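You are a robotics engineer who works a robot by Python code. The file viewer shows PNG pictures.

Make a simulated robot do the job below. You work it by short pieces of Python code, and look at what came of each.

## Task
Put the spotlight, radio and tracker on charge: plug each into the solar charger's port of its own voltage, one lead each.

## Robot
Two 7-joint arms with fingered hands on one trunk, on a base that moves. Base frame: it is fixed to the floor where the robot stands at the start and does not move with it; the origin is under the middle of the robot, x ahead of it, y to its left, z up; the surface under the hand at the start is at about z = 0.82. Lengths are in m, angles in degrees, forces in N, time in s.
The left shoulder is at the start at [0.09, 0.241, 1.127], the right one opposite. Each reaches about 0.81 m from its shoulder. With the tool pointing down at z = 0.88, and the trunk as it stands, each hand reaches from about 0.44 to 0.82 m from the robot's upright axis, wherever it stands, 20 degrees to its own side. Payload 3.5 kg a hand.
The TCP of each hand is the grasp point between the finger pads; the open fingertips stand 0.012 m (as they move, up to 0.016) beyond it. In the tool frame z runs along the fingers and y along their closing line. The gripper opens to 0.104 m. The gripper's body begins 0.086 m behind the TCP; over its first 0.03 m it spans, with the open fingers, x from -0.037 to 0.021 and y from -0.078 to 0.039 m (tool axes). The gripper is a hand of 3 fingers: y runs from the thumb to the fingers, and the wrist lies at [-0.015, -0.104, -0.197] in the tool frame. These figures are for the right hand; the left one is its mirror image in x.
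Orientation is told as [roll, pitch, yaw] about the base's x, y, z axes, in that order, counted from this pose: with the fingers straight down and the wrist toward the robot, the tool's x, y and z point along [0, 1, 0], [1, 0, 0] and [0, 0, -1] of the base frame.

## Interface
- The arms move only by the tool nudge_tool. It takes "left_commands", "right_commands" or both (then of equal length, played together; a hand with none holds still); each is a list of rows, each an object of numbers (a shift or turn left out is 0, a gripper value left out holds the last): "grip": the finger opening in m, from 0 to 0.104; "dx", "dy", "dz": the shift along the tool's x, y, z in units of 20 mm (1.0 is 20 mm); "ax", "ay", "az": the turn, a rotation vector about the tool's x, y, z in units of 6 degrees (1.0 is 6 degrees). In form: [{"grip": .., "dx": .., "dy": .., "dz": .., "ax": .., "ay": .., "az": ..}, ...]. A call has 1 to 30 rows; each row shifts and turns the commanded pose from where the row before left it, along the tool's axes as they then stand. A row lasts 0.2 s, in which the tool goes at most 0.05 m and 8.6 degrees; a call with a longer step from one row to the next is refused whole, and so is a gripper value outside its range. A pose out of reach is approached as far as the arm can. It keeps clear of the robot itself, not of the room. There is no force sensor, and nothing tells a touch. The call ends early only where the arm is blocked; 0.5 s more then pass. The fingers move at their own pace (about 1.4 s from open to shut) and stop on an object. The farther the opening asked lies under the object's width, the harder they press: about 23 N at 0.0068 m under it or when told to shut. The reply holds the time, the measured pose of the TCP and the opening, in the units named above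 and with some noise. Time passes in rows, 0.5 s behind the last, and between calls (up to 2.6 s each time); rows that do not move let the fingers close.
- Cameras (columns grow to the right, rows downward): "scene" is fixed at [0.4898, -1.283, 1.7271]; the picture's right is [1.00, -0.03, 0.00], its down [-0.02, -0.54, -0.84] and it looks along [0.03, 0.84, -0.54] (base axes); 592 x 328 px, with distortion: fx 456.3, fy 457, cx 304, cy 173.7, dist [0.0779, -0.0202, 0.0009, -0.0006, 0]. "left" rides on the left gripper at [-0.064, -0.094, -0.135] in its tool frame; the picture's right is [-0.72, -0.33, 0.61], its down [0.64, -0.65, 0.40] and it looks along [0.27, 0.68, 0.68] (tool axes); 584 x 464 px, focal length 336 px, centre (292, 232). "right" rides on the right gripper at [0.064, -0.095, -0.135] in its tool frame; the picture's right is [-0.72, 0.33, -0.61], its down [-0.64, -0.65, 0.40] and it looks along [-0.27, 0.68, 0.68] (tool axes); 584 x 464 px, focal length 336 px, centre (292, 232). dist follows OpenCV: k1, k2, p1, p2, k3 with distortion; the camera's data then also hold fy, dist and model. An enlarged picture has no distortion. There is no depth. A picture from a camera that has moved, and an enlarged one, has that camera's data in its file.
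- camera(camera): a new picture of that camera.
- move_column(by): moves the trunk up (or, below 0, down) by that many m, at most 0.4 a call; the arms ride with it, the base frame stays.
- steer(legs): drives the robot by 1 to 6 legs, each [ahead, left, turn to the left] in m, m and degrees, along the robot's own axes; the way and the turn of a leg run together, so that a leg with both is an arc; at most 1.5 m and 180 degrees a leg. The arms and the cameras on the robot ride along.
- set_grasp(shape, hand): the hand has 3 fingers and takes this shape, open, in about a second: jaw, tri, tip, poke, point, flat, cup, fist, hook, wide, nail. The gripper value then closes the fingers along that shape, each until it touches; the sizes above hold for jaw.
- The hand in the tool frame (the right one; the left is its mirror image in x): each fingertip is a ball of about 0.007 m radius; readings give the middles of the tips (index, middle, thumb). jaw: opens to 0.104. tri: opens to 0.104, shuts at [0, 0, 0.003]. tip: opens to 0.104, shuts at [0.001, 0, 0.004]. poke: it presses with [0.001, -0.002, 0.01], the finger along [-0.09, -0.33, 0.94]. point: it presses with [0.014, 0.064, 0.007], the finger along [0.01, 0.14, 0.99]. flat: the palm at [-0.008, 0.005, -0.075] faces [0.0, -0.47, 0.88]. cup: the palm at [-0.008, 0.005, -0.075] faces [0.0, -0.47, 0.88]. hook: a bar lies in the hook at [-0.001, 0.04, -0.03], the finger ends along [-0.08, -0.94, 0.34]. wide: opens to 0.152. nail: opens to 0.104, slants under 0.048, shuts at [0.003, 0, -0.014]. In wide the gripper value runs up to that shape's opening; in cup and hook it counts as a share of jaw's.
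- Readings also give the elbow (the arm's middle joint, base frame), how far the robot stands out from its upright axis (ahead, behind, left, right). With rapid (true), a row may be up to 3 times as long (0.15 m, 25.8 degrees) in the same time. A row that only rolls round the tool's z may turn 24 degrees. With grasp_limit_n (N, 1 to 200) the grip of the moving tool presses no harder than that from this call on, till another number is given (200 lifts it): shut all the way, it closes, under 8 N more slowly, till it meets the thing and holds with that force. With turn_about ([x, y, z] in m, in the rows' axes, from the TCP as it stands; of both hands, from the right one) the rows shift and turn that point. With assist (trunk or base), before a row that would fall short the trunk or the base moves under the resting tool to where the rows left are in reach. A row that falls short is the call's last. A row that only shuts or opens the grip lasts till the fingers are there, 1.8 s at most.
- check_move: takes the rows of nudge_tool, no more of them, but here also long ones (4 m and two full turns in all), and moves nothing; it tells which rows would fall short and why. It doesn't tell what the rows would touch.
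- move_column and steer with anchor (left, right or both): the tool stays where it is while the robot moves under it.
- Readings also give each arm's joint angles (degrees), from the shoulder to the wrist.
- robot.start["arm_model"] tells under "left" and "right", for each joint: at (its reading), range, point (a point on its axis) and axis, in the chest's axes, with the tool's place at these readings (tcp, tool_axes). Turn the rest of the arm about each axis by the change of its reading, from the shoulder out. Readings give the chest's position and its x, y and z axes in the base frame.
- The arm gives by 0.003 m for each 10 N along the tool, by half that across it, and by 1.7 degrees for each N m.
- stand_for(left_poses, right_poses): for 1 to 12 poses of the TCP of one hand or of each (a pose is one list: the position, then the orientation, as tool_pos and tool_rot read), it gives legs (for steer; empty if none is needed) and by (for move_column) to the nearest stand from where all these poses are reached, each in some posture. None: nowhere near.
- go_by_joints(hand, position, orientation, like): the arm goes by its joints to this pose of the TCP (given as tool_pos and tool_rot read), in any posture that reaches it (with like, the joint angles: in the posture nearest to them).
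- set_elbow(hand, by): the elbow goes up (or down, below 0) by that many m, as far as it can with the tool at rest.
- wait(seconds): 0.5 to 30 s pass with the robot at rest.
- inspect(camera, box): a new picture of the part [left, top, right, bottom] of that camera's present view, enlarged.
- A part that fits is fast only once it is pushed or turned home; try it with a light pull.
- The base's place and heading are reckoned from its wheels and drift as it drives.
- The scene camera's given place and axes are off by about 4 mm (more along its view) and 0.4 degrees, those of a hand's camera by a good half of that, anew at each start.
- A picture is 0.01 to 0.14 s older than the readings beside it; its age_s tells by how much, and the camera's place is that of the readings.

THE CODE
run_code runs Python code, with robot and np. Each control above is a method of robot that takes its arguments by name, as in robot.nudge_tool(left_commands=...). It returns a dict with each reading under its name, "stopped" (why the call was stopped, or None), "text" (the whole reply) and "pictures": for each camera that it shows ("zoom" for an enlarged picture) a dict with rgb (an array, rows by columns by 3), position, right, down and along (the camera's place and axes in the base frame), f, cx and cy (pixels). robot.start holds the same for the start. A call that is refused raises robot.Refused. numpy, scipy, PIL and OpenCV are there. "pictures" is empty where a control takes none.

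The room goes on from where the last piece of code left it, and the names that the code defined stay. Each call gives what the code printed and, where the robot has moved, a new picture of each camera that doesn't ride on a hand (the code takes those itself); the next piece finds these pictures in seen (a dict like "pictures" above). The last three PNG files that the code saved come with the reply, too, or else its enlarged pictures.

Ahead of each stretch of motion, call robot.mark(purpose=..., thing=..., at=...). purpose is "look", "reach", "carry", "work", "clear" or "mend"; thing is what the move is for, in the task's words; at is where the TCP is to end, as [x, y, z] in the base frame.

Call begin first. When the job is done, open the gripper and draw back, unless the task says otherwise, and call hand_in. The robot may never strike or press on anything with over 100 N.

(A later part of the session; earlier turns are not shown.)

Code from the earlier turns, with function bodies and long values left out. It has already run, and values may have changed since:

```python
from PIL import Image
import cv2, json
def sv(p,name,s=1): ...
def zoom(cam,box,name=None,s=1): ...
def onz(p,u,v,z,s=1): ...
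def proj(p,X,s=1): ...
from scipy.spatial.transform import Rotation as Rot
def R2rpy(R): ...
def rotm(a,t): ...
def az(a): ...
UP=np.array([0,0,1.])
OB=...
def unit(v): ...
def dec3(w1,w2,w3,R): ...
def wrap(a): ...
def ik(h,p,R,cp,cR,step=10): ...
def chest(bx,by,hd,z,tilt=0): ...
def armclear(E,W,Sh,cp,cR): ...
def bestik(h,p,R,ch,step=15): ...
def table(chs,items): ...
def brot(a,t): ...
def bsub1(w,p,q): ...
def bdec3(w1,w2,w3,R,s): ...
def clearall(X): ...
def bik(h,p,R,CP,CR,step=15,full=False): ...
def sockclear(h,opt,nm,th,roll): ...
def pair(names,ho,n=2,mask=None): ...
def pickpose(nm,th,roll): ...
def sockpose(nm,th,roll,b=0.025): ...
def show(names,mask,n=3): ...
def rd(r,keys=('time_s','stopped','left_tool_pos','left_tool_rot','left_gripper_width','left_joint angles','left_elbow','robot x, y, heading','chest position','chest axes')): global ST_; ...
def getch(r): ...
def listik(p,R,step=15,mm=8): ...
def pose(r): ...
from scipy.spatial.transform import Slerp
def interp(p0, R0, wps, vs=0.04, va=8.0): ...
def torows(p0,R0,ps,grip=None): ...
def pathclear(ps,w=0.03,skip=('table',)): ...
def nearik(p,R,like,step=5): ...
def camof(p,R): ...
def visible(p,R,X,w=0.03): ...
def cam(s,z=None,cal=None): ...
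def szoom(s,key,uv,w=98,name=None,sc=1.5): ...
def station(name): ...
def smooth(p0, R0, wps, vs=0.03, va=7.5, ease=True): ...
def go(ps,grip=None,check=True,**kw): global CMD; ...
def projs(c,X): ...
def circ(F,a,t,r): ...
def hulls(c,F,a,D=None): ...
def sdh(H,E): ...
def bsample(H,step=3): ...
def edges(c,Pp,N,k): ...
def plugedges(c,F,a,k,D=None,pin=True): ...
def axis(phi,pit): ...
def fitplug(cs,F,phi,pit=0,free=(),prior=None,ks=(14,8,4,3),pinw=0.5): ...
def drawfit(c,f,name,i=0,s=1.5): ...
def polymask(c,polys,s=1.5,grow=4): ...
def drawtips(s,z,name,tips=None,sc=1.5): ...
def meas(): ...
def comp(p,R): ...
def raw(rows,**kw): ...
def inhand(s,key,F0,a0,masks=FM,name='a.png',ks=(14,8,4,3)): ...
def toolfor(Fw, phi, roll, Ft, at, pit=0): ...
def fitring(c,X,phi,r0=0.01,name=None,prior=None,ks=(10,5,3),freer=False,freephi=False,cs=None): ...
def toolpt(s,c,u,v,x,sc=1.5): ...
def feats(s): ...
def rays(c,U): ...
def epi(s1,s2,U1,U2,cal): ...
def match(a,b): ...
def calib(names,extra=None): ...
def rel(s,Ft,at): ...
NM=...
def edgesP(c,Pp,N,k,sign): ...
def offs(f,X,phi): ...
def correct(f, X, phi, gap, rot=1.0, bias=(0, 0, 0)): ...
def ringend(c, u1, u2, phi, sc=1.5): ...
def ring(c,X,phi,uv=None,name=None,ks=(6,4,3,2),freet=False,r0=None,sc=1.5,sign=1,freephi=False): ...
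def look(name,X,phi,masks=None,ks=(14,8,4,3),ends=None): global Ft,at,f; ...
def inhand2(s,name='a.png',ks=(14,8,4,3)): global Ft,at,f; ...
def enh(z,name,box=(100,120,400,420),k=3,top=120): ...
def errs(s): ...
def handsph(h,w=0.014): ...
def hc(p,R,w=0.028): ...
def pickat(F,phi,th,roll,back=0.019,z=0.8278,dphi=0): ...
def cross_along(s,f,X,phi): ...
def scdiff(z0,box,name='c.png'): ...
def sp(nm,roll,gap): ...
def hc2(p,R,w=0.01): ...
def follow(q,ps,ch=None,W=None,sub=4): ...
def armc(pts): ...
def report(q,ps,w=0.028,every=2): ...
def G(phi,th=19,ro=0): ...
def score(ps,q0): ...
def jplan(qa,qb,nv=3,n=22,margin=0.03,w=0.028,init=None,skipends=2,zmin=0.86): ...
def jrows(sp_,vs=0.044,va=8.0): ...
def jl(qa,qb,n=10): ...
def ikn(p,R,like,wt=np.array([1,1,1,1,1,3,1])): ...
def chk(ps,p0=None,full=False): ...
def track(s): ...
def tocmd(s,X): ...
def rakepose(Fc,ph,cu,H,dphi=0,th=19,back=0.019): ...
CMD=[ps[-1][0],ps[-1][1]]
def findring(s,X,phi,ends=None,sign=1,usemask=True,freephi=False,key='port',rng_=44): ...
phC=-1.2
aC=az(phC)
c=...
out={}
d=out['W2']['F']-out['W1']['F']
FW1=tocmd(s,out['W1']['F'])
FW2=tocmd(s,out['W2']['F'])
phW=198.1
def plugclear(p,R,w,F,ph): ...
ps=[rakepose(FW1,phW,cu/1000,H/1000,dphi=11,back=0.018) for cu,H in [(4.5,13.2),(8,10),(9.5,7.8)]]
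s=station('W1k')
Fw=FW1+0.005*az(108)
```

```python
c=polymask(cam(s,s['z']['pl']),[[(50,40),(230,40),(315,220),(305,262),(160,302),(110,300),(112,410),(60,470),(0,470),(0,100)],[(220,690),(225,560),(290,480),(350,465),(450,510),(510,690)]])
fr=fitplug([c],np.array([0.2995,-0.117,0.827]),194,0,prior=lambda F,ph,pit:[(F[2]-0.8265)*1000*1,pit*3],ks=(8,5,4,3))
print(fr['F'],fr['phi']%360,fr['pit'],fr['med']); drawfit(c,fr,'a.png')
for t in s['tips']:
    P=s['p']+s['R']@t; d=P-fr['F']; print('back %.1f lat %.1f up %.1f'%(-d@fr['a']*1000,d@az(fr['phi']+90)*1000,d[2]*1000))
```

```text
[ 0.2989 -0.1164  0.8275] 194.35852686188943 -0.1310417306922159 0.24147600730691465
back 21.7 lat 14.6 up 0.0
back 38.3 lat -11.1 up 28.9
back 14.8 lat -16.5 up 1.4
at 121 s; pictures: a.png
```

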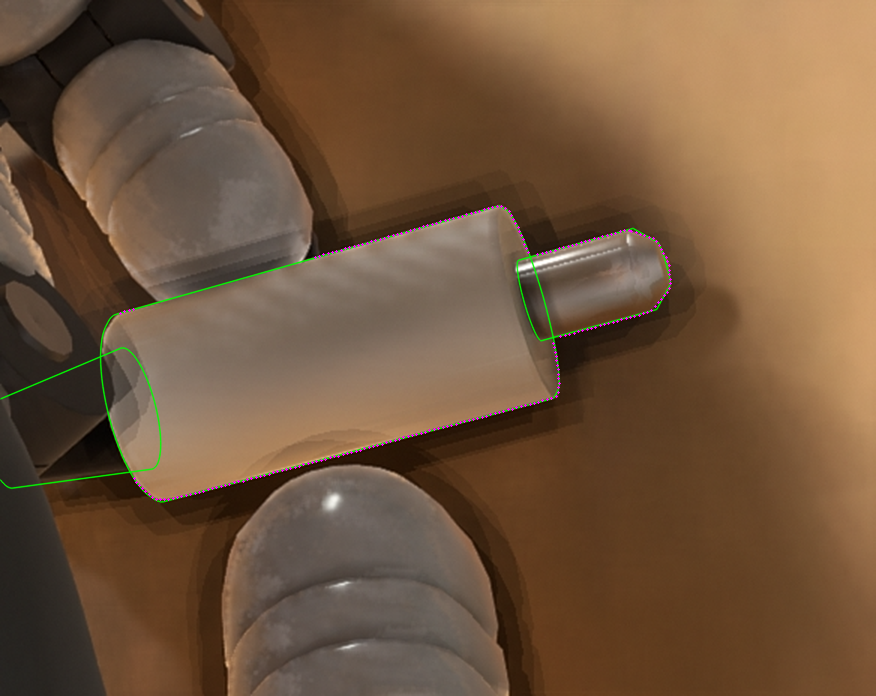

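```python
p0,R0=CMD[0].copy(),CMD[1].copy()
piv=p0+R0@s['tips'][0]; Q=rotm(np.array([0,0,1.]),np.radians(-8))
pe=piv+Q@(p0-piv)+0.001*az(194)+0.0005*az(104); Re=Q@R0
ps=[(pe,Re)]
print(chk(ps),hc(pe,Re,0.018),plugclear(pe,Re,0.018,FW2,198.7),np.round(follow(s['q'],ps+[(pe+[0,0,0.009],Re),(pe+[0,0,0.018],Re)])[-1][0]))
r=go(ps)
raw([dict(grip=0.0)],grasp_limit_n=5)
s=station('W1c'); errs(s); z=szoom(s,'pl',(312,282),120,'b.png'); print(s['w'])
```

```text
OK (0.025, 'tracker', 32) (np.float64(2.7), 10) [ -19.   54. -123.   51.  -91.  -85. -165.]
time_s 121.6; stopped None; left_tool_pos [0.3161, -0.1103, 0.8142]; left_tool_rot [-19.1, 0.0, -69.0]; left_gripper_width 0.0178; left_joint angles [-20.9, 49.5, -121.7, 42.5, -90.5, -84.6, -160.7]; left_elbow [0.3659, -0.1773, 1.1959]; chest position [0.0017, -0.4598, 1.3886]; left_fingertips [[-0.0026, 0.0165, -0.0131], [0.0093, -0.0041, -0.0477], [-0.0027, -0.017, -0.0153]]; 
time_s 122.4; stopped None; left_tool_pos [0.316, -0.1104, 0.8145]; left_tool_rot [-19.1, 0.0, -69.0]; left_gripper_width 0.0111; left_joint angles [-20.8, 49.5, -121.7, 42.6, -90.6, -84.7, -160.7]; left_elbow [0.3674, -0.1761, 1.1978]; chest position [0.0018, -0.4598, 1.3886]; left_fingertips [[-0.0029, 0.0117, -0.0132], [0.0093, -0.0041, -0.0477], [-0.0036, -0.0141, -0.0151]]; 
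err [-1.2314 -0.558  -0.8158] reading [ 0.4372 -0.4665  0.9403] fk [ 0.6257 -1.4904 -0.8797]
0.0111
at 122 s; pictures: scene, b.png
```

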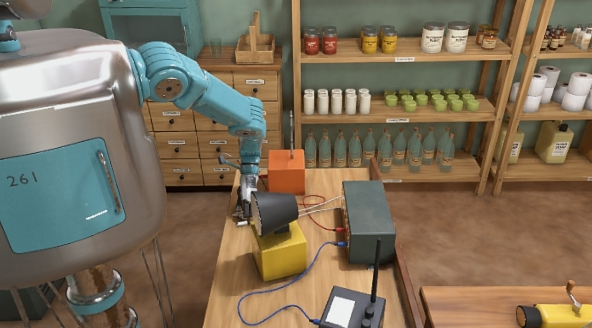

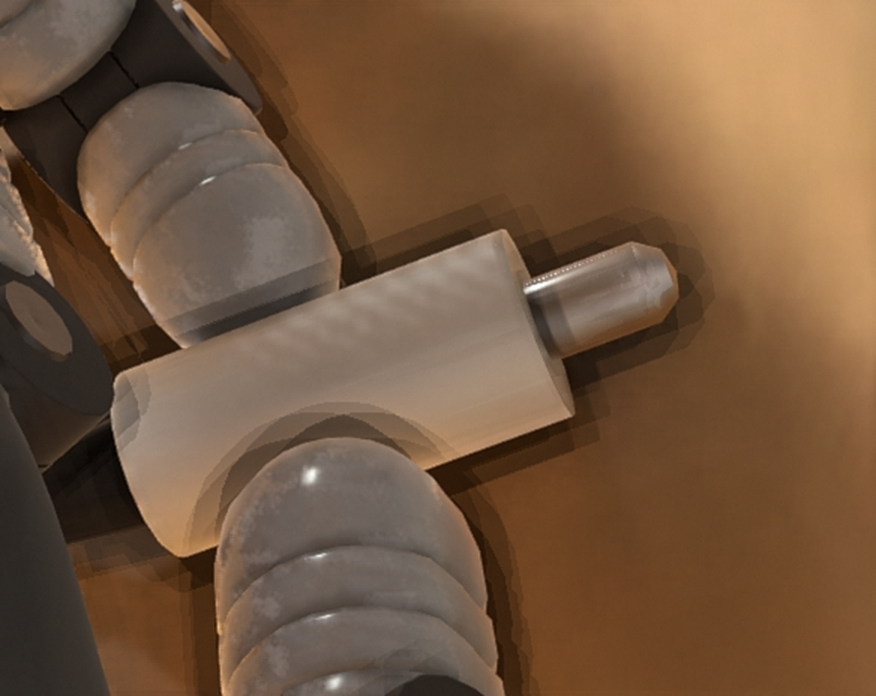

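```python
raw([dict(grip=0.0)],grasp_limit_n=10)
p0,R0=CMD[0].copy(),CMD[1].copy()
robot.mark(purpose='carry',thing='first plug of the white lead to the 12 V port',at=[0.60,-0.12,0.85])
r=go([(p0+[0,0,0.009],R0),(p0+[0,0,0.018],rotm(np.array([0,0,1.]),np.radians(3))@R0)])
s=station('W1l'); errs(s); z=szoom(s,'pl',(312,282),120,'b.png')
Ft,at,f=inhand(s,'pl',np.array([-0.0185,-0.004,-0.0065]),unit(np.array([-0.945,-0.07,0.31])),masks=NM,name='a.png')
```

```text
time_s 123.1; stopped None; left_tool_pos [0.3157, -0.1102, 0.814]; left_tool_rot [-19.1, 0.0, -69.0]; left_gripper_width 0.0092; left_joint angles [-20.9, 49.4, -121.7, 42.5, -90.5, -84.6, -160.7]; left_elbow [0.3657, -0.1775, 1.1971]; chest position [0.0018, -0.4596, 1.3886]; left_fingertips [[-0.0031, 0.0102, -0.0136], [0.0086, -0.003, -0.0542], [-0.0032, -0.0129, -0.0151]]; 
time_s 123.9; stopped None; left_tool_pos [0.3151, -0.1102, 0.8312]; left_tool_rot [-18.9, 0.3, -66.2]; left_gripper_width 0.0091; left_joint angles [-20.3, 53.6, -121.3, 51.0, -90.2, -85.5, -163.7]; left_elbow [0.3837, -0.1761, 1.2125]; chest position [0.0017, -0.4597, 1.3886]; left_fingertips [[-0.0031, 0.0102, -0.0136], [0.0093, -0.0036, -0.056], [-0.0032, -0.0129, -0.0151]]; 
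err [-0.1843  0.3176 -0.4919] reading [-0.4628 -0.2665 -0.3597] fk [ 0.4982 -0.5935 -1.4751]
world F [ 0.2996 -0.1124  0.8439] phi -162.17 pit -1.02 | tool F [-18.872   -3.892   -7.1562] tilt 19.83 side -5.95 sd [0.0378 0.0819 0.1288 0.2405 0.3495] 163
at 124 s; pictures: scene, b.png, a.png
```

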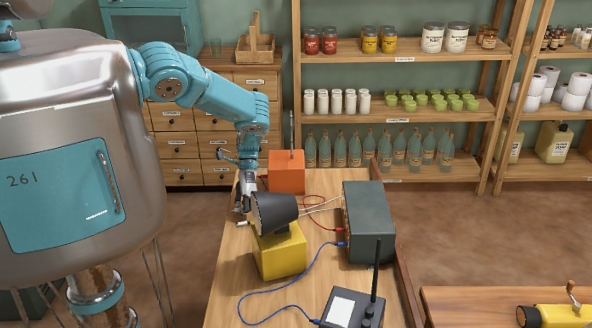

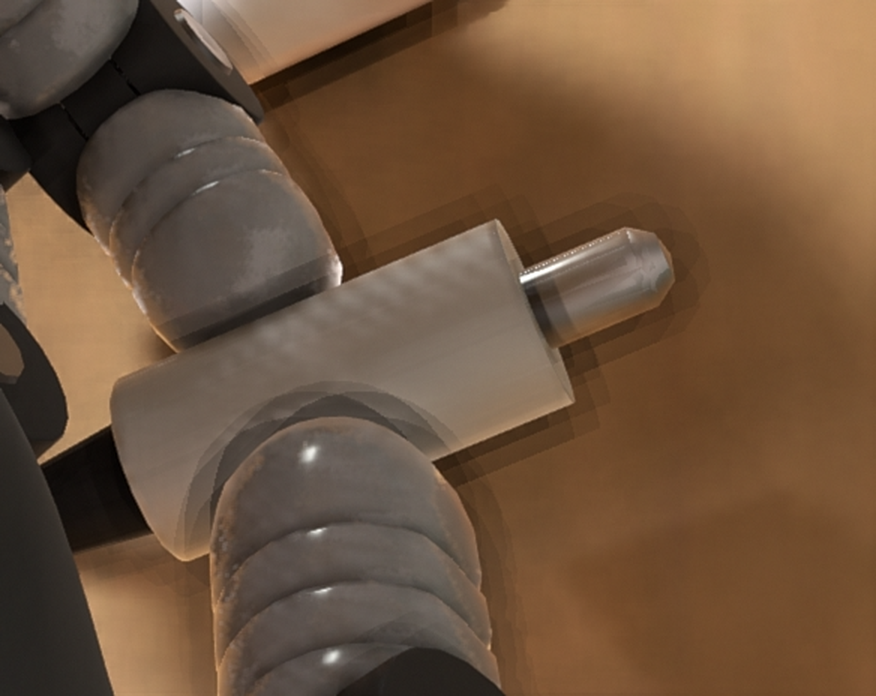

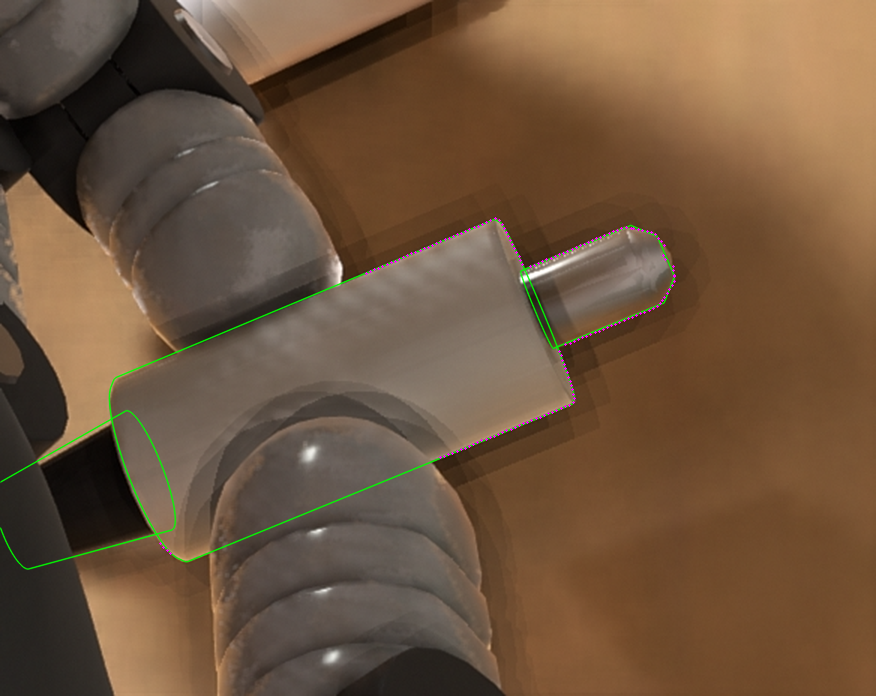

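```python
OB['plug5']=lambda X: OB['plug9'](X-np.array([0.001,0.062,0]))
X12=np.array([0.6412,-0.1205,0.8615])
q0=np.array(ST_['left_joint angles'],float)
at1=unit(np.array([-np.cos(np.radians(19.5)),np.sin(np.radians(-4.5)),np.sin(np.radians(19.5))]))
for roll in (-5,-12,-20,-28):
    pe,Re=toolfor(X12-0.025*aC,phC,roll,Ft,at1); pf,_=toolfor(X12+0.005*aC,phC,roll,Ft,at1)
    p0,R0=CMD; Rm=G(-78,19,roll*0.3); sl=Slerp([0,0.5,1],Rot.from_matrix([R0,Rm,Re]))
    wps=[(p0+[0.012,0.0,0.025],sl(0.1).as_matrix()),(np.array([0.40,-0.13,0.885]),sl(0.35).as_matrix()),(np.array([0.50,-0.145,0.88]),sl(0.68).as_matrix()),(pe-0.012*aC+[0,-0.002,0.004],sl(0.96).as_matrix()),(pe,Re)]
    ps=smooth(p0,R0,wps,0.024,8)
    ps2=ps+interp(pe,Re,[(pf,Re,0.008)])
    o=follow(q0,ps2)
    print(roll,len(ps),chk(ps2),pathclear(ps,0.008),hc(pe,Re,0.008),hc2(pf,Re,0.008),np.round(o[len(ps)-1][0]),np.round(o[-1][0]),min(armc(a[2])[0] for a in o))
```

```text
-5 23 OK (0.0344, 'charger', 2, 'row', 22, 23) (0.034, 'charger', 2) (0.015778118749699338, 'charger', 3) [   3.   81.  -90.   77.   44.  -35. -153.] [   5.   80.  -89.   70.   53.  -33. -163.] 0.0541606780278832
-12 23 OK (0.0344, 'charger', 2, 'row', 22, 23) (0.034, 'charger', 2) (0.01690321759887696, 'charger', 3) [   3.   83.  -94.   77.   38.  -24. -145.] [   7.   81.  -95.   70.   51.  -22. -159.] 0.07515826658628039
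-20 23 OK (0.0344, 'charger', 2, 'row', 22, 23) (0.034, 'charger', 2) (0.017892174906890712, 'charger', 3) [   4.   83. -100.   75.   18.  -13. -122.] [  15.   82. -110.   68.   38.   -8. -141.] 0.09499836258786104
-28 23 OK (0.0344, 'charger', 2, 'row', 22, 23) (0.034, 'charger', 2) (0.018388757694181218, 'charger', 3) [ -8.  83. -91.  72. -47.  -8. -56.] [-35.  80. -53.  64. -73.   2. -38.] 0.09489871915709364
at 124 s; pictures: scene
```

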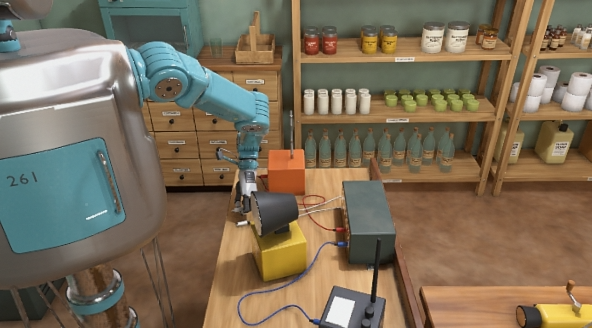

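```python
roll=-14
pe,Re=toolfor(X12-0.024*aC,phC,roll,Ft,at1)
p0,R0=CMD[0].copy(),CMD[1].copy(); Rm=G(-78,19,roll*0.3); sl=Slerp([0,0.5,1],Rot.from_matrix([R0,Rm,Re]))
wps=[(p0+[0.012,0.0,0.025],sl(0.1).as_matrix()),(np.array([0.40,-0.13,0.885]),sl(0.35).as_matrix()),(np.array([0.50,-0.145,0.88]),sl(0.68).as_matrix()),(pe-0.012*aC+[0,-0.002,0.004],sl(0.96).as_matrix()),(pe,Re)]
ps=smooth(p0,R0,wps,0.024,8)
robot.mark(purpose='carry',thing='first plug of the white lead to the 12 V port',at=[float(x) for x in pe])
r=go(ps,grip=0.0,grasp_limit_n=20)
s,X=look('P12a',X12,phC); errs(s)
sv(s['full'],'c.png',1.5)
```

```text
time_s 129.0; stopped None; left_tool_pos [0.6019, -0.1198, 0.8493]; left_tool_rot [-18.3, 13.8, 93.4]; left_gripper_width 0.0066; left_joint angles [0.8, 83.1, -92.2, 76.7, 36.5, -21.6, -142.9]; left_elbow [0.4848, -0.2217, 1.3247]; chest position [0.0018, -0.4597, 1.3886]; left_fingertips [[-0.0032, 0.0089, -0.0146], [0.0095, -0.0017, -0.0583], [-0.0032, -0.0129, -0.0151]]; 
err [0.0139 1.0731 1.0855] [ 0.1423 -0.3496  0.0517]
world F [ 0.6171 -0.1186  0.8605] phi -1.28 pit -2.84 | tool F [-18.1206  -3.0214  -5.4432] tilt 22.13 side -3.95 sd [0.0324 0.0695 0.1831 0.2308 0.5451] 151
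ring (array([ 0.6415, -0.1208,  0.8607]), -1.2, 0.1, 0.319, 345)
tip gap 15.4 left 1.7 up -0.6 | dphi -0.1 pit -2.8
cross 1.4 toward camera -1.1
err [0.0139 1.0731 1.0855] reading [0.3611 0.4293 1.1051] fk [1.309  0.2446 0.2174]
at 129 s; pictures: scene, a.png, b.png, c.png
```

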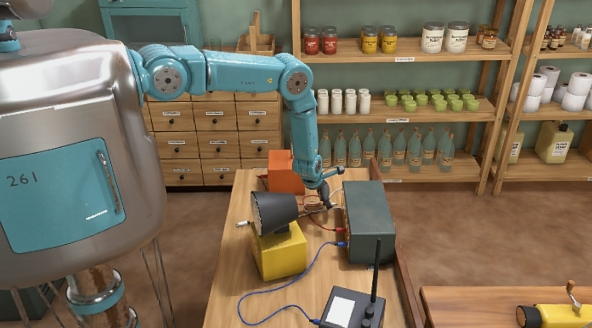

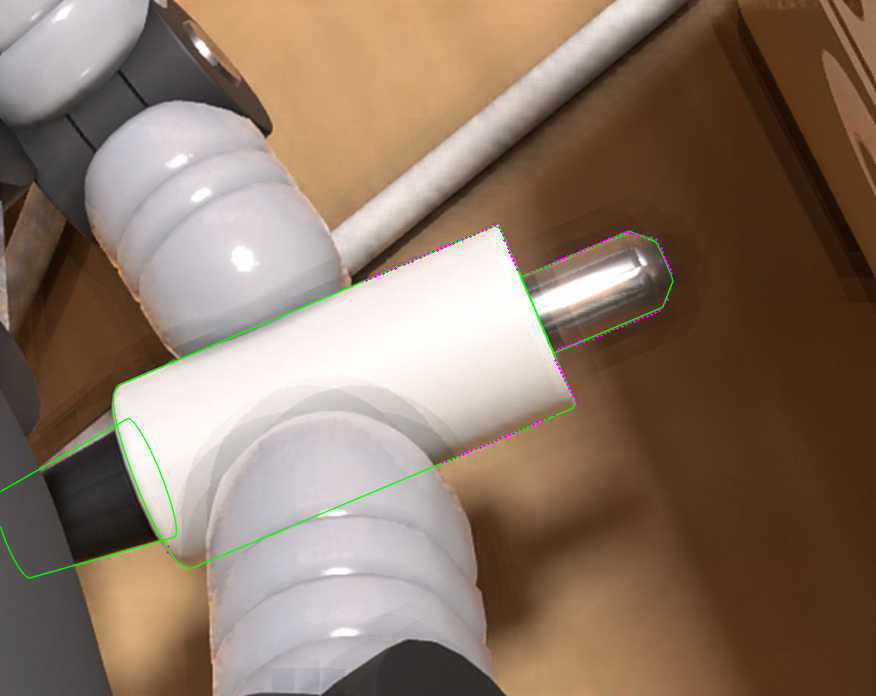

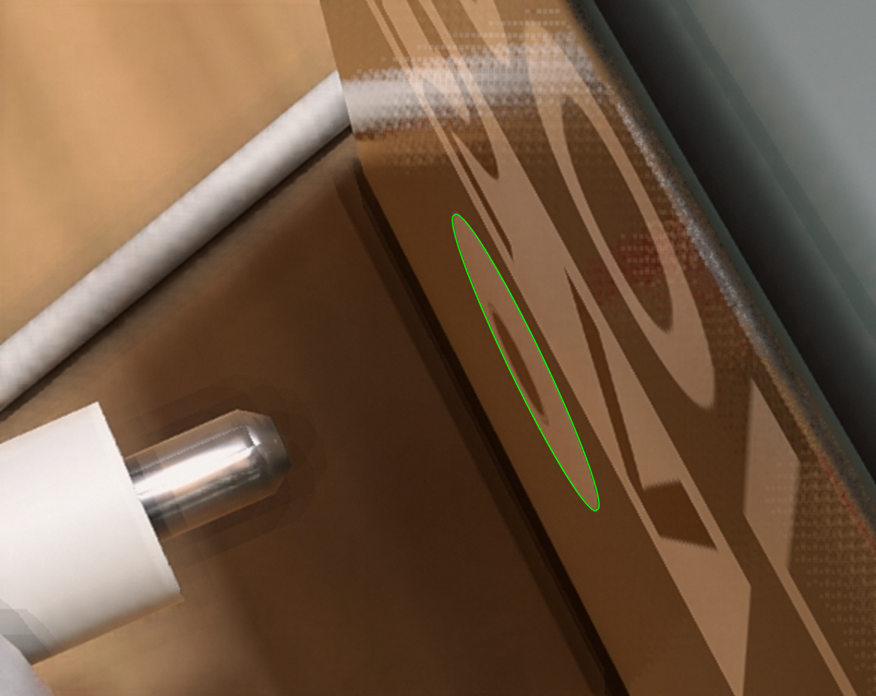

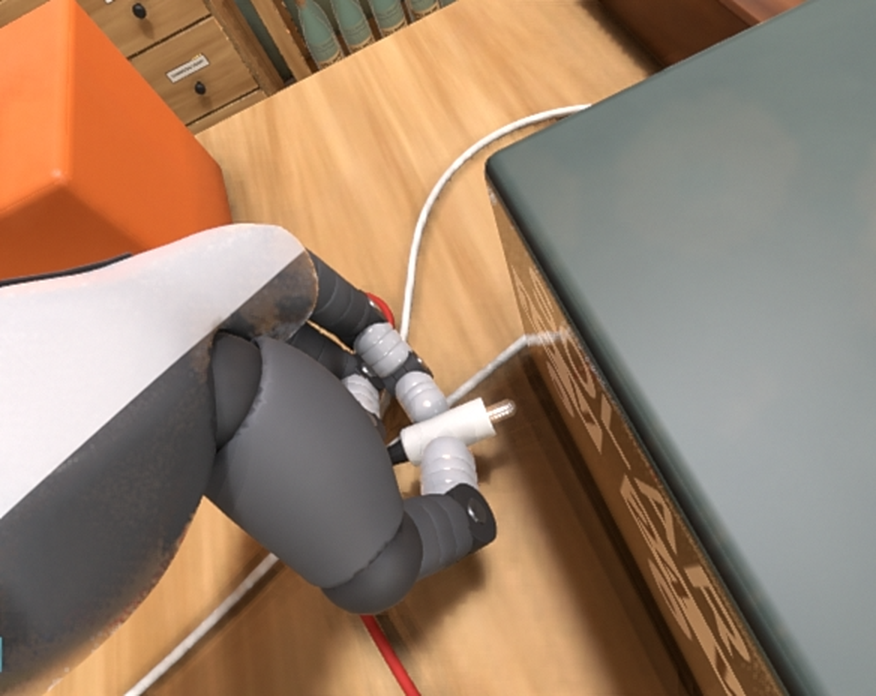

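```python
sc=seen['scene']; u=proj(sc,X12); print(u)
z=zoom('scene',[u[0]-26,u[1]-16,u[0]+14,u[1]+8],'a.png',1.5)
tip=f['F']+0.0091*f['a']
print(proj(z,X)*1.5,proj(z,tip)*1.5,proj(z,f['F'])*1.5, (proj(z,X+[0,0,0.001])-proj(z,X))*1.5,(proj(z,X+[0,0.001,0])-proj(z,X))*1.5)
zz=szoom(s,'lab',proj(cam(s),X+[0,0.005,0.02]),170)
# rectify the charger's face
c=cam(s,zz); U,V=np.meshgrid(np.linspace(0.035,-0.035,700),np.linspace(0.045,-0.015,600))
P=X+U[...,None]*az(phC+90)+V[...,None]*UP; uv=projs(c,P.reshape(-1,3)).reshape(600,700,2).astype(np.float32)
Image.fromarray(cv2.remap(zz['rgb'],uv[...,0],uv[...,1],cv2.INTER_CUBIC)).save('b.png')
```

```text
[340.1191 205.9986]
[572.0092 355.7375] [471.6194 353.0472] [413.0254 351.0222] [ 0.2761 -5.2078] [-0.6359 -3.8627]
at 129 s; pictures: a.png, b.png
```

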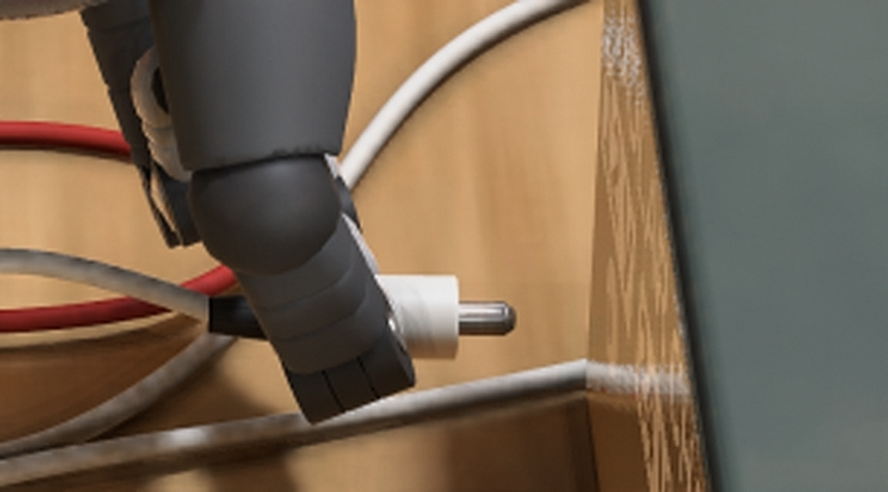

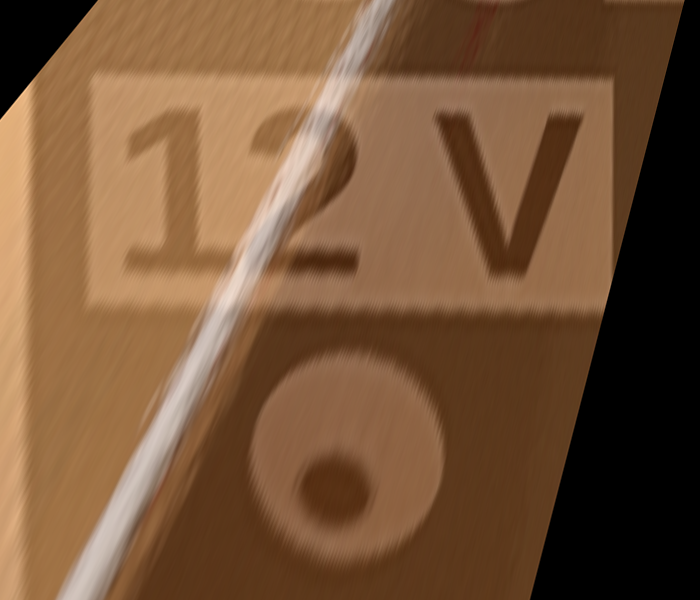

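```python
acc=[]
for k in range(4):
    z=zoom('scene',[u[0]-12,u[1]-10,u[0]+10,u[1]+4]); acc.append(z['rgb'].astype(float))
A=np.mean(acc,0); g=A@np.array([0.2,0.3,0.5]); lo,hi=np.percentile(g[:,330:400],[1,99.5])
im=np.clip((g-lo)/(hi-lo),0,1)*255
Image.fromarray(im.astype(np.uint8)).resize((A.shape[1]*2,A.shape[0]*2),Image.BICUBIC).save('a.png')
print(A.shape,proj(z,X)*2,proj(z,tip)*2,(proj(z,X+[0,0,0.001])-proj(z,X))*2,(proj(z,X+[0,0.001,0])-proj(z,X))*2)
```

```text
(328, 592, 3) [629.6038 459.4641] [481.0515 455.4831] [ 0.4086 -7.7062] [-0.941  -5.7159]
at 129 s; pictures: a.png
```

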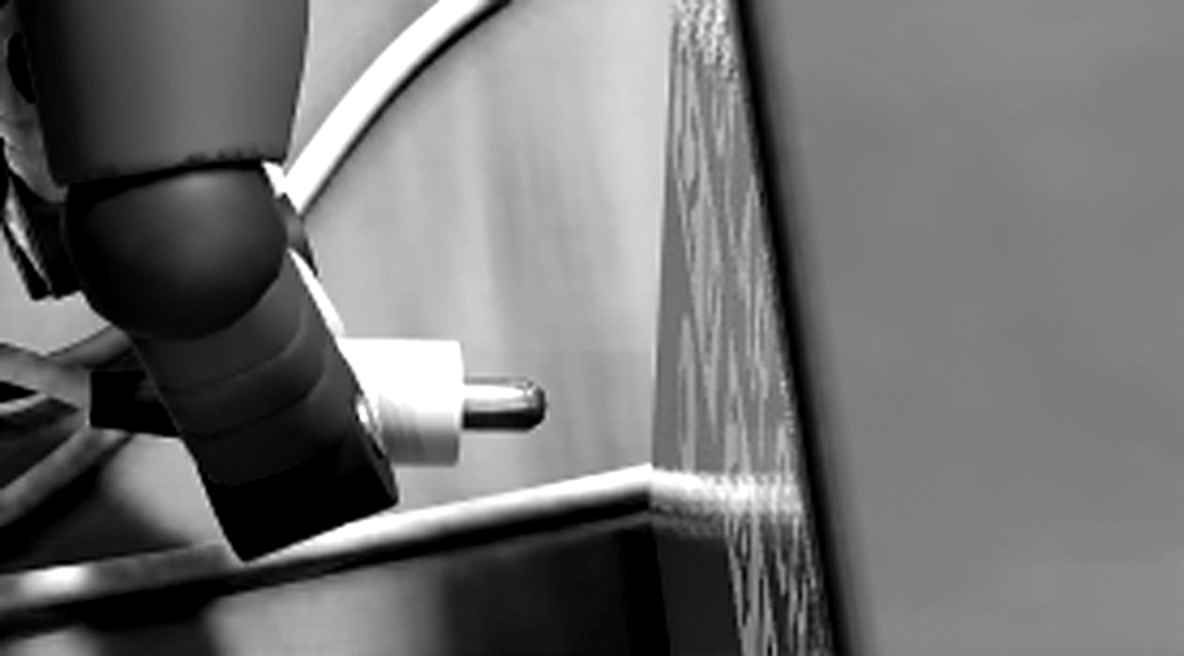

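```python
n_,v_,_,_=cross_along(s,f,X,phC); X12m=X.copy()
pe,Re=correct(f,X,phC,0.002,0.85,bias=0.0001*v_)
print((pe-CMD[0])*1000,R2rpy(Re))
ps=[(pe-0.007*aC,Re),(pe-0.003*aC,Re),(pe,Re)]
robot.mark(purpose='carry',thing='first plug of the white lead to the 12 V port',at=[float(x) for x in pe])
r=go(ps)
s,X=look('P12b',X12m,phC); errs(s)
def scz(box,name,n=3,gam=None):
    A=np.mean([zoom('scene',box)['rgb'].astype(float) for k in range(n)],0); g=A@np.array([0.2,0.3,0.5]); lo,hi=np.percentile(g,[2,90]) if gam is None else gam
    Image.fromarray((np.clip((g-lo)/(hi-lo),0,1)*255).astype(np.uint8)).resize((A.shape[1]*2,A.shape[0]*2),Image.BICUBIC).save(name)
scz([u[0]-12,u[1]-10,u[0]+10,u[1]+4],'c.png',gam=(lo,hi))
```

```text
cross 1.4 toward camera -1.1
[13.8368 -1.9732 -0.5081] [-20.8677  14.1399  92.8897]
time_s 130.3; stopped None; left_tool_pos [0.6154, -0.1209, 0.8472]; left_tool_rot [-21.0, 14.0, 93.0]; left_gripper_width 0.0066; left_joint angles [0.6, 82.0, -91.3, 74.6, 33.8, -22.3, -139.8]; left_elbow [0.4799, -0.2228, 1.3195]; chest position [0.0018, -0.4597, 1.3886]; left_fingertips [[-0.0032, 0.0089, -0.0146], [0.0095, -0.0017, -0.0583], [-0.0032, -0.0129, -0.0151]]; 
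err [0.3883 1.1726 0.9324] [-0.0896 -0.3614 -0.0702]
world F [ 0.6309 -0.1207  0.8618] phi -0.67 pit 0.08 | tool F [-18.6405  -3.5531  -6.4419] tilt 21.71 side -3.41 sd [0.0309 0.0596 0.1606 0.1948 0.4825] 158
ring (array([ 0.6418, -0.1206,  0.8599]), -1.2, 0.1, 0.368, 291)
tip gap 1.9 left -0.3 up 1.9 | dphi 0.5 pit 0.1
cross 0.4 toward camera 1.9
err [0.3883 1.1726 0.9324] reading [ 0.0242  1.3025 -0.4868] fk [ 1.0346  0.7008 -0.6068]
at 130 s; pictures: scene, a.png, b.png, c.png
```

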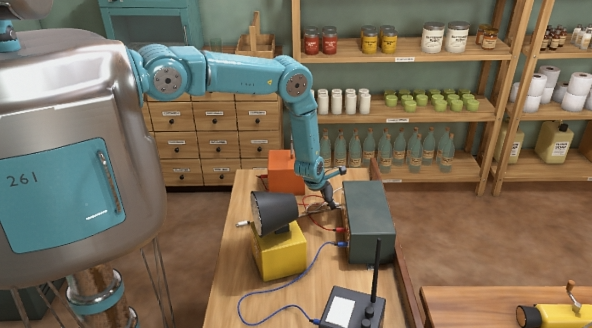

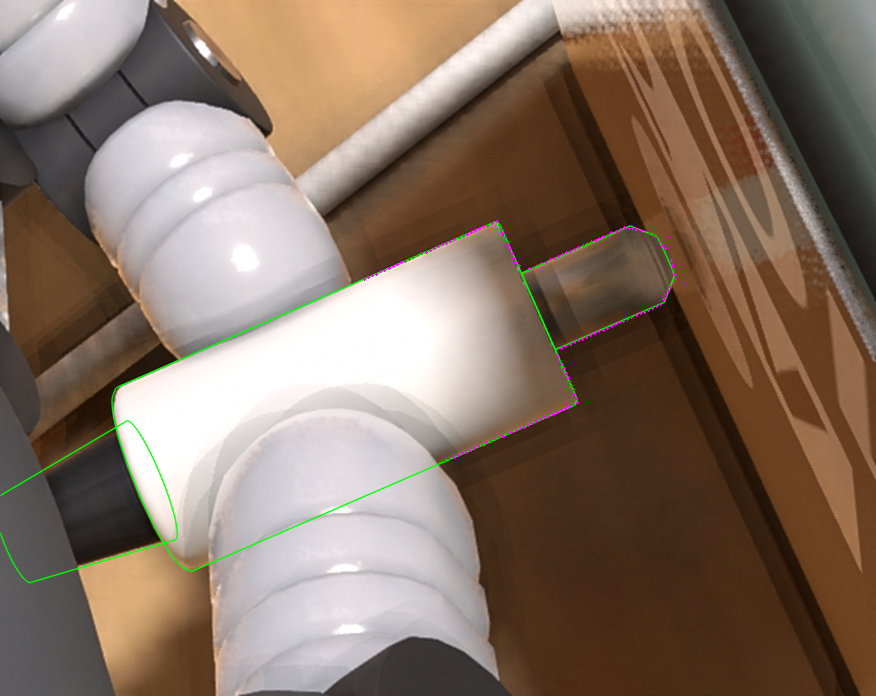

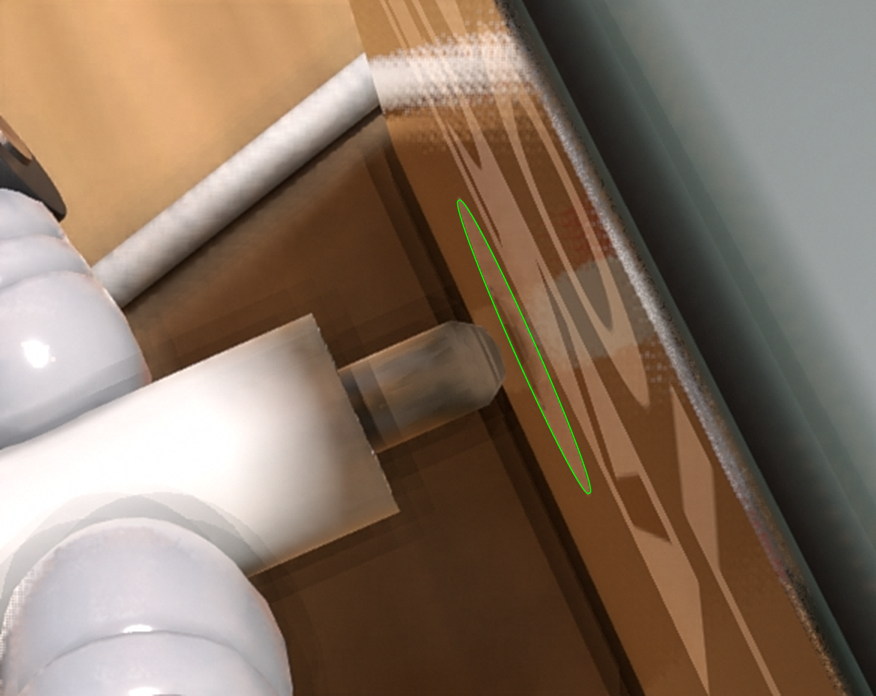

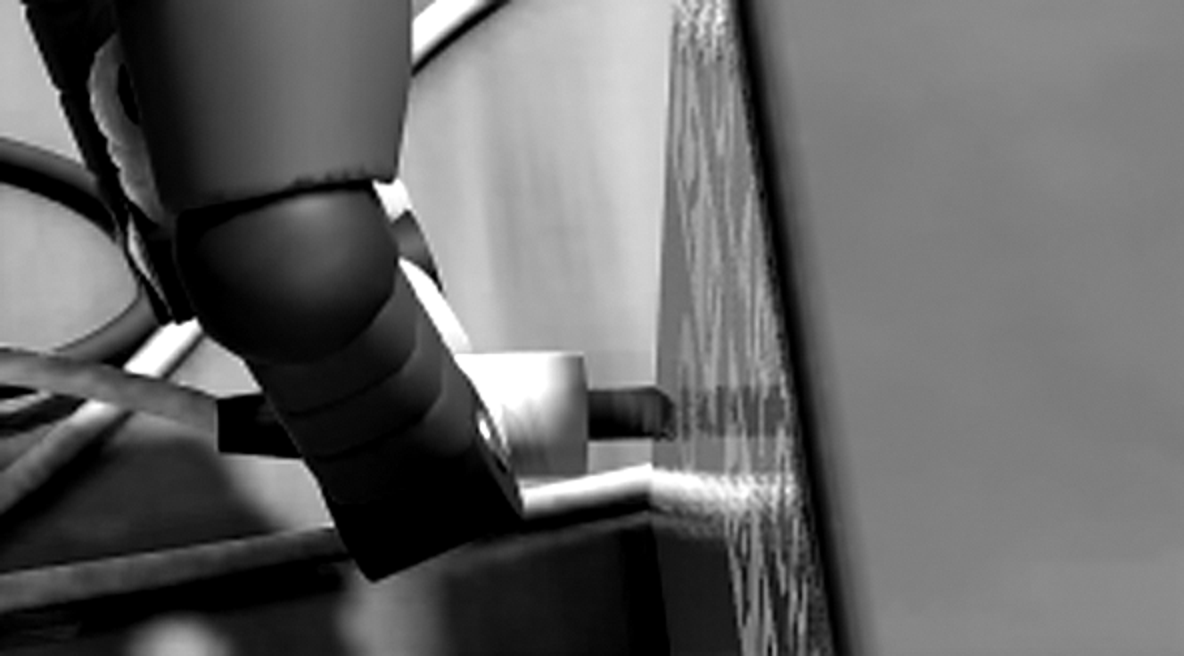

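```python
p0,R0=CMD[0].copy(),CMD[1].copy()
sh=-0.0004*n_+0.0005*v_
pe=p0+0.011*aC+sh+0.0006*v_
robot.mark(purpose='work',thing='white lead plug into the 12 V port',at=[float(x) for x in pe])
r=go([(p0+0.0015*aC+sh,R0),(p0+0.004*aC+sh,R0),(p0+0.0075*aC+sh,R0),(pe,R0)],grasp_limit_n=20)
s=station('P12c'); errs(s); szoom(s,'pl',(312,282),120); Ft,at,f=inhand(s,'pl',Ft,at,masks=NM,name='a.png')
scz([u[0]-12,u[1]-10,u[0]+10,u[1]+4],'c.png',gam=(lo,hi))
```

```text
time_s 131.6; stopped None; left_tool_pos [0.6222, -0.123, 0.8486]; left_tool_rot [-21.0, 14.0, 92.9]; left_gripper_width 0.0066; left_joint angles [1.8, 81.8, -91.8, 73.0, 37.7, -21.4, -144.1]; left_elbow [0.4813, -0.2237, 1.3158]; chest position [0.0004, -0.4594, 1.3895]; left_fingertips [[-0.0032, 0.0089, -0.0146], [0.0095, -0.0017, -0.0583], [-0.0024, -0.0121, -0.0165]]; 
err [-4.4714  1.4931  0.3695] reading [-4.1578  0.1749  0.0081] fk [-4.0484  0.5732 -0.1909]
world F [ 0.6378 -0.1209  0.8622] phi -0.64 pit 0.35 | tool F [-19.4485  -3.1965  -6.4163] tilt 21.27 side -3.58 sd [0.0353 0.0762 0.2091 0.1993 0.5019] 116
at 132 s; pictures: scene, a.png, c.png
```

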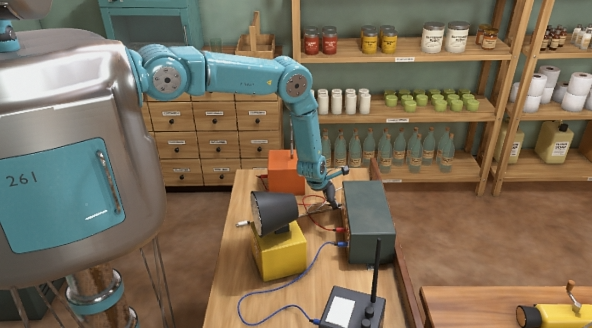

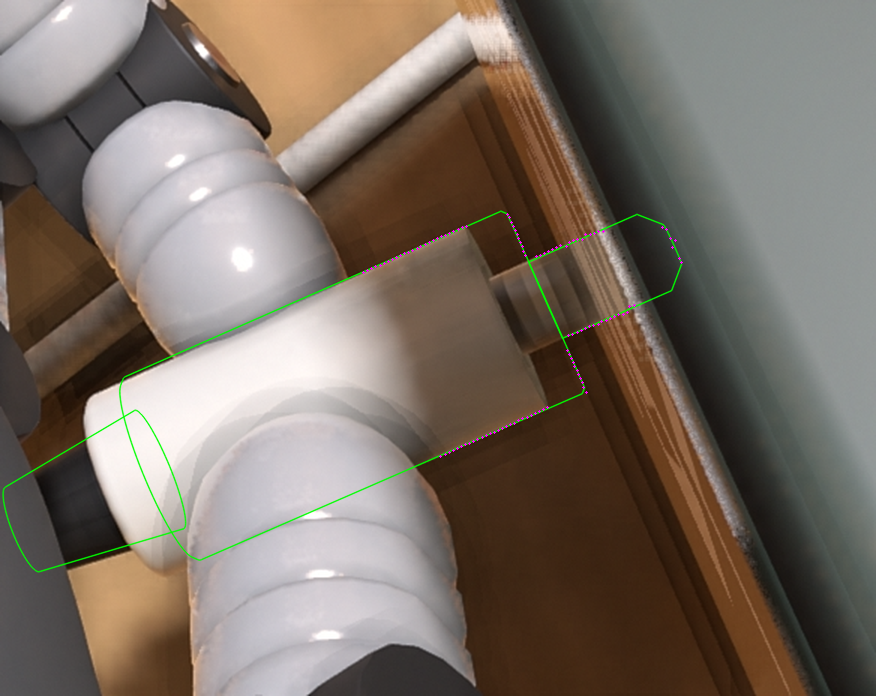

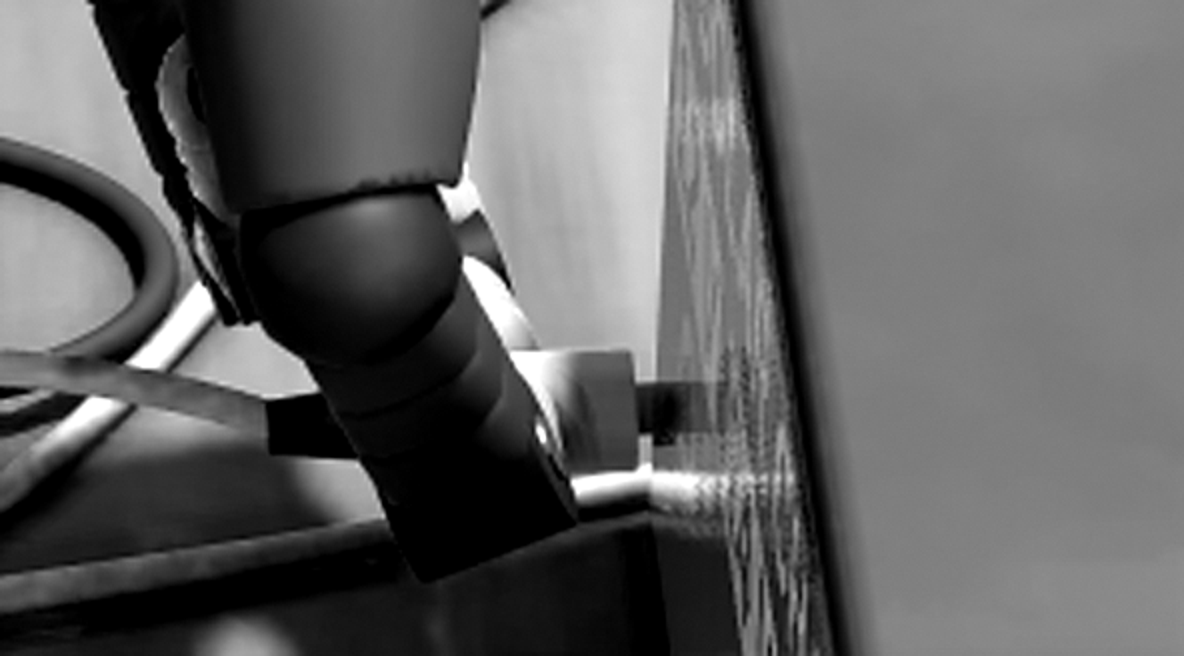

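```python
p0,R0=CMD[0].copy(),CMD[1].copy()
sh=0.0011*v_
pe=p0+0.0085*aC+sh
robot.mark(purpose='work',thing='white lead plug into the 12 V port',at=[float(x) for x in pe])
r=go([(p0+0.002*aC+sh,R0),(p0+0.005*aC+sh,R0),(pe,R0)],grasp_limit_n=20)
s=station('P12d'); errs(s); szoom(s,'pl',(312,282),120,'a.png')
scz([u[0]-12,u[1]-10,u[0]+10,u[1]+4],'c.png',gam=(lo,hi))
```

```text
time_s 132.6; stopped None; left_tool_pos [0.6294, -0.1239, 0.8494]; left_tool_rot [-20.7, 14.0, 93.0]; left_gripper_width 0.0066; left_joint angles [2.9, 81.6, -92.2, 71.7, 41.2, -20.9, -147.8]; left_elbow [0.4817, -0.2242, 1.319]; chest position [0.0003, -0.4591, 1.3895]; left_fingertips [[-0.0032, 0.0089, -0.0146], [0.0095, -0.0017, -0.0583], [-0.0024, -0.0121, -0.0165]]; 
err [-6.3135  0.6435 -0.1525] reading [-5.4483 -0.1824 -0.2297] fk [-6.5569 -0.4844 -1.1248]
at 133 s; pictures: scene, a.png, c.png
```

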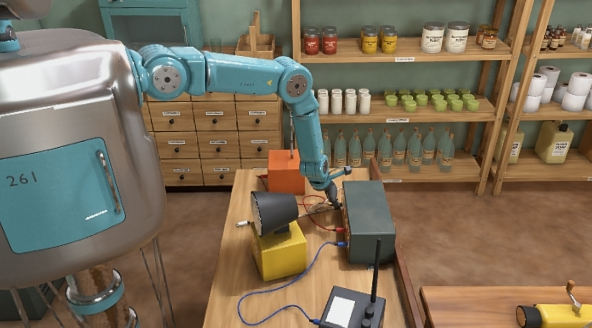

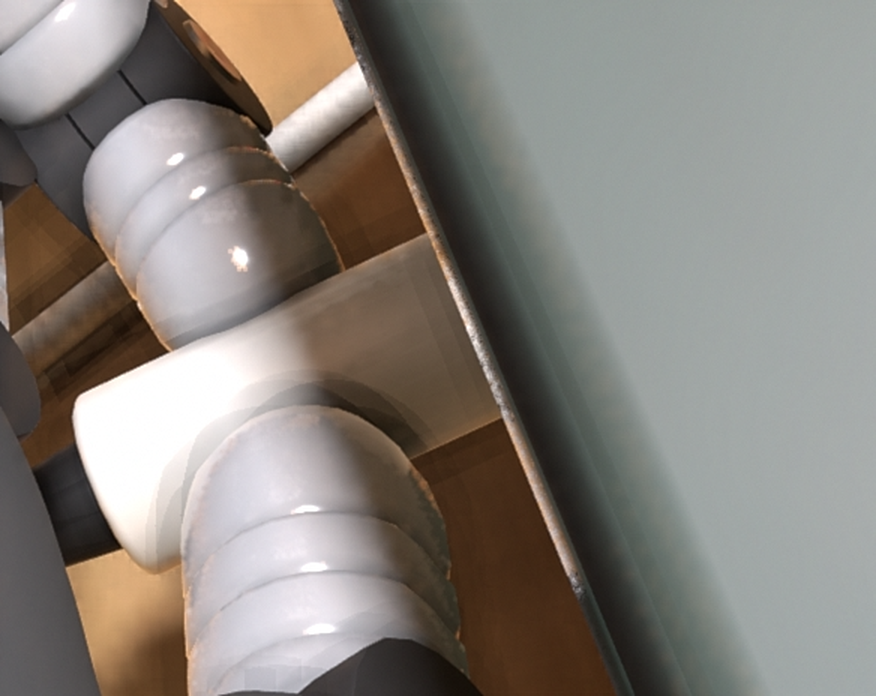

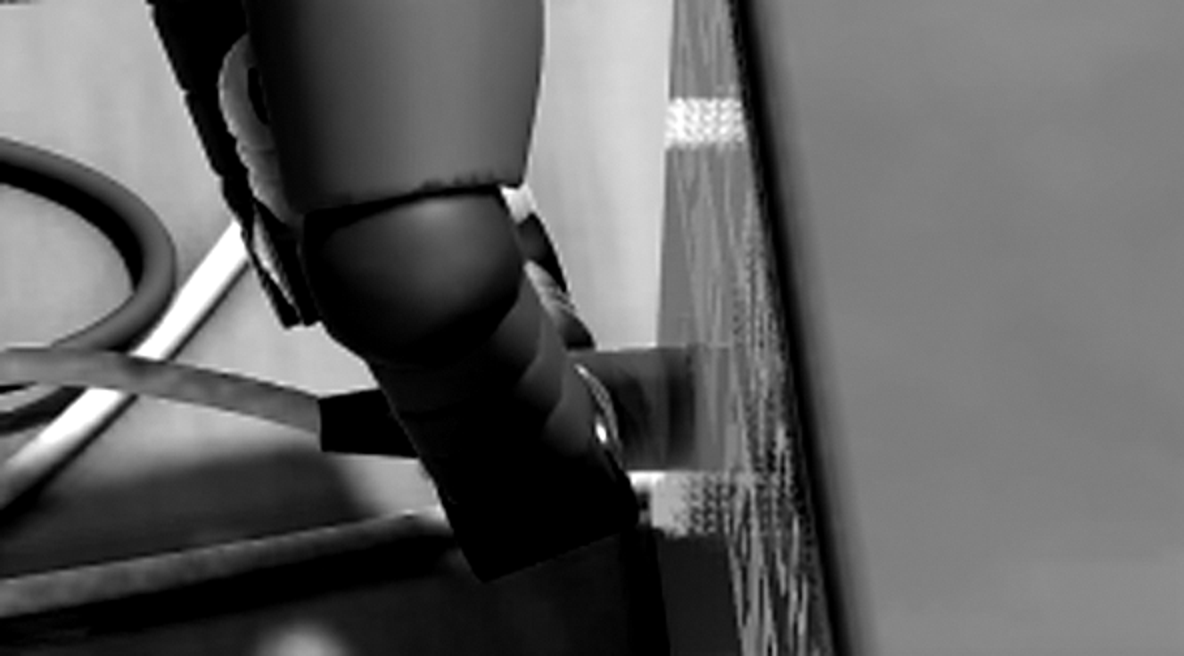

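```python
p0,R0=CMD[0].copy(),CMD[1].copy()
pe=p0-0.0105*aC
robot.mark(purpose='work',thing='white lead plug in the 12 V port: light pull check',at=[float(x) for x in pe])
r=go([(p0-0.006*aC,R0),(p0-0.006*aC,R0),(p0-0.006*aC,R0),(p0-0.008*aC,R0),(pe,R0)],grip=0.0,grasp_limit_n=3)
s=station('P12e'); errs(s); szoom(s,'pl',(312,282),120,'a.png')
scz([u[0]-12,u[1]-10,u[0]+10,u[1]+4],'b.png',gam=(lo,hi))
z=zoom('scene',[225,170,355,260],'c.png',2)
```

```text
time_s 134.0; stopped None; left_tool_pos [0.6259, -0.1234, 0.8512]; left_tool_rot [-21.1, 13.9, 92.8]; left_gripper_width 0.0074; left_joint angles [1.9, 82.1, -91.7, 73.2, 37.5, -21.6, -144.0]; left_elbow [0.4811, -0.223, 1.3215]; chest position [0.002, -0.4582, 1.3901]; left_fingertips [[-0.0032, 0.0103, -0.0129], [0.009, -0.0036, -0.0552], [-0.003, -0.0144, -0.015]]; 
err [-0.2329  0.2517  1.1214] reading [1.5494 0.0977 1.5703] fk [1.6021 1.4493 1.0496]
at 134 s; pictures: scene, a.png, b.png, c.png
```

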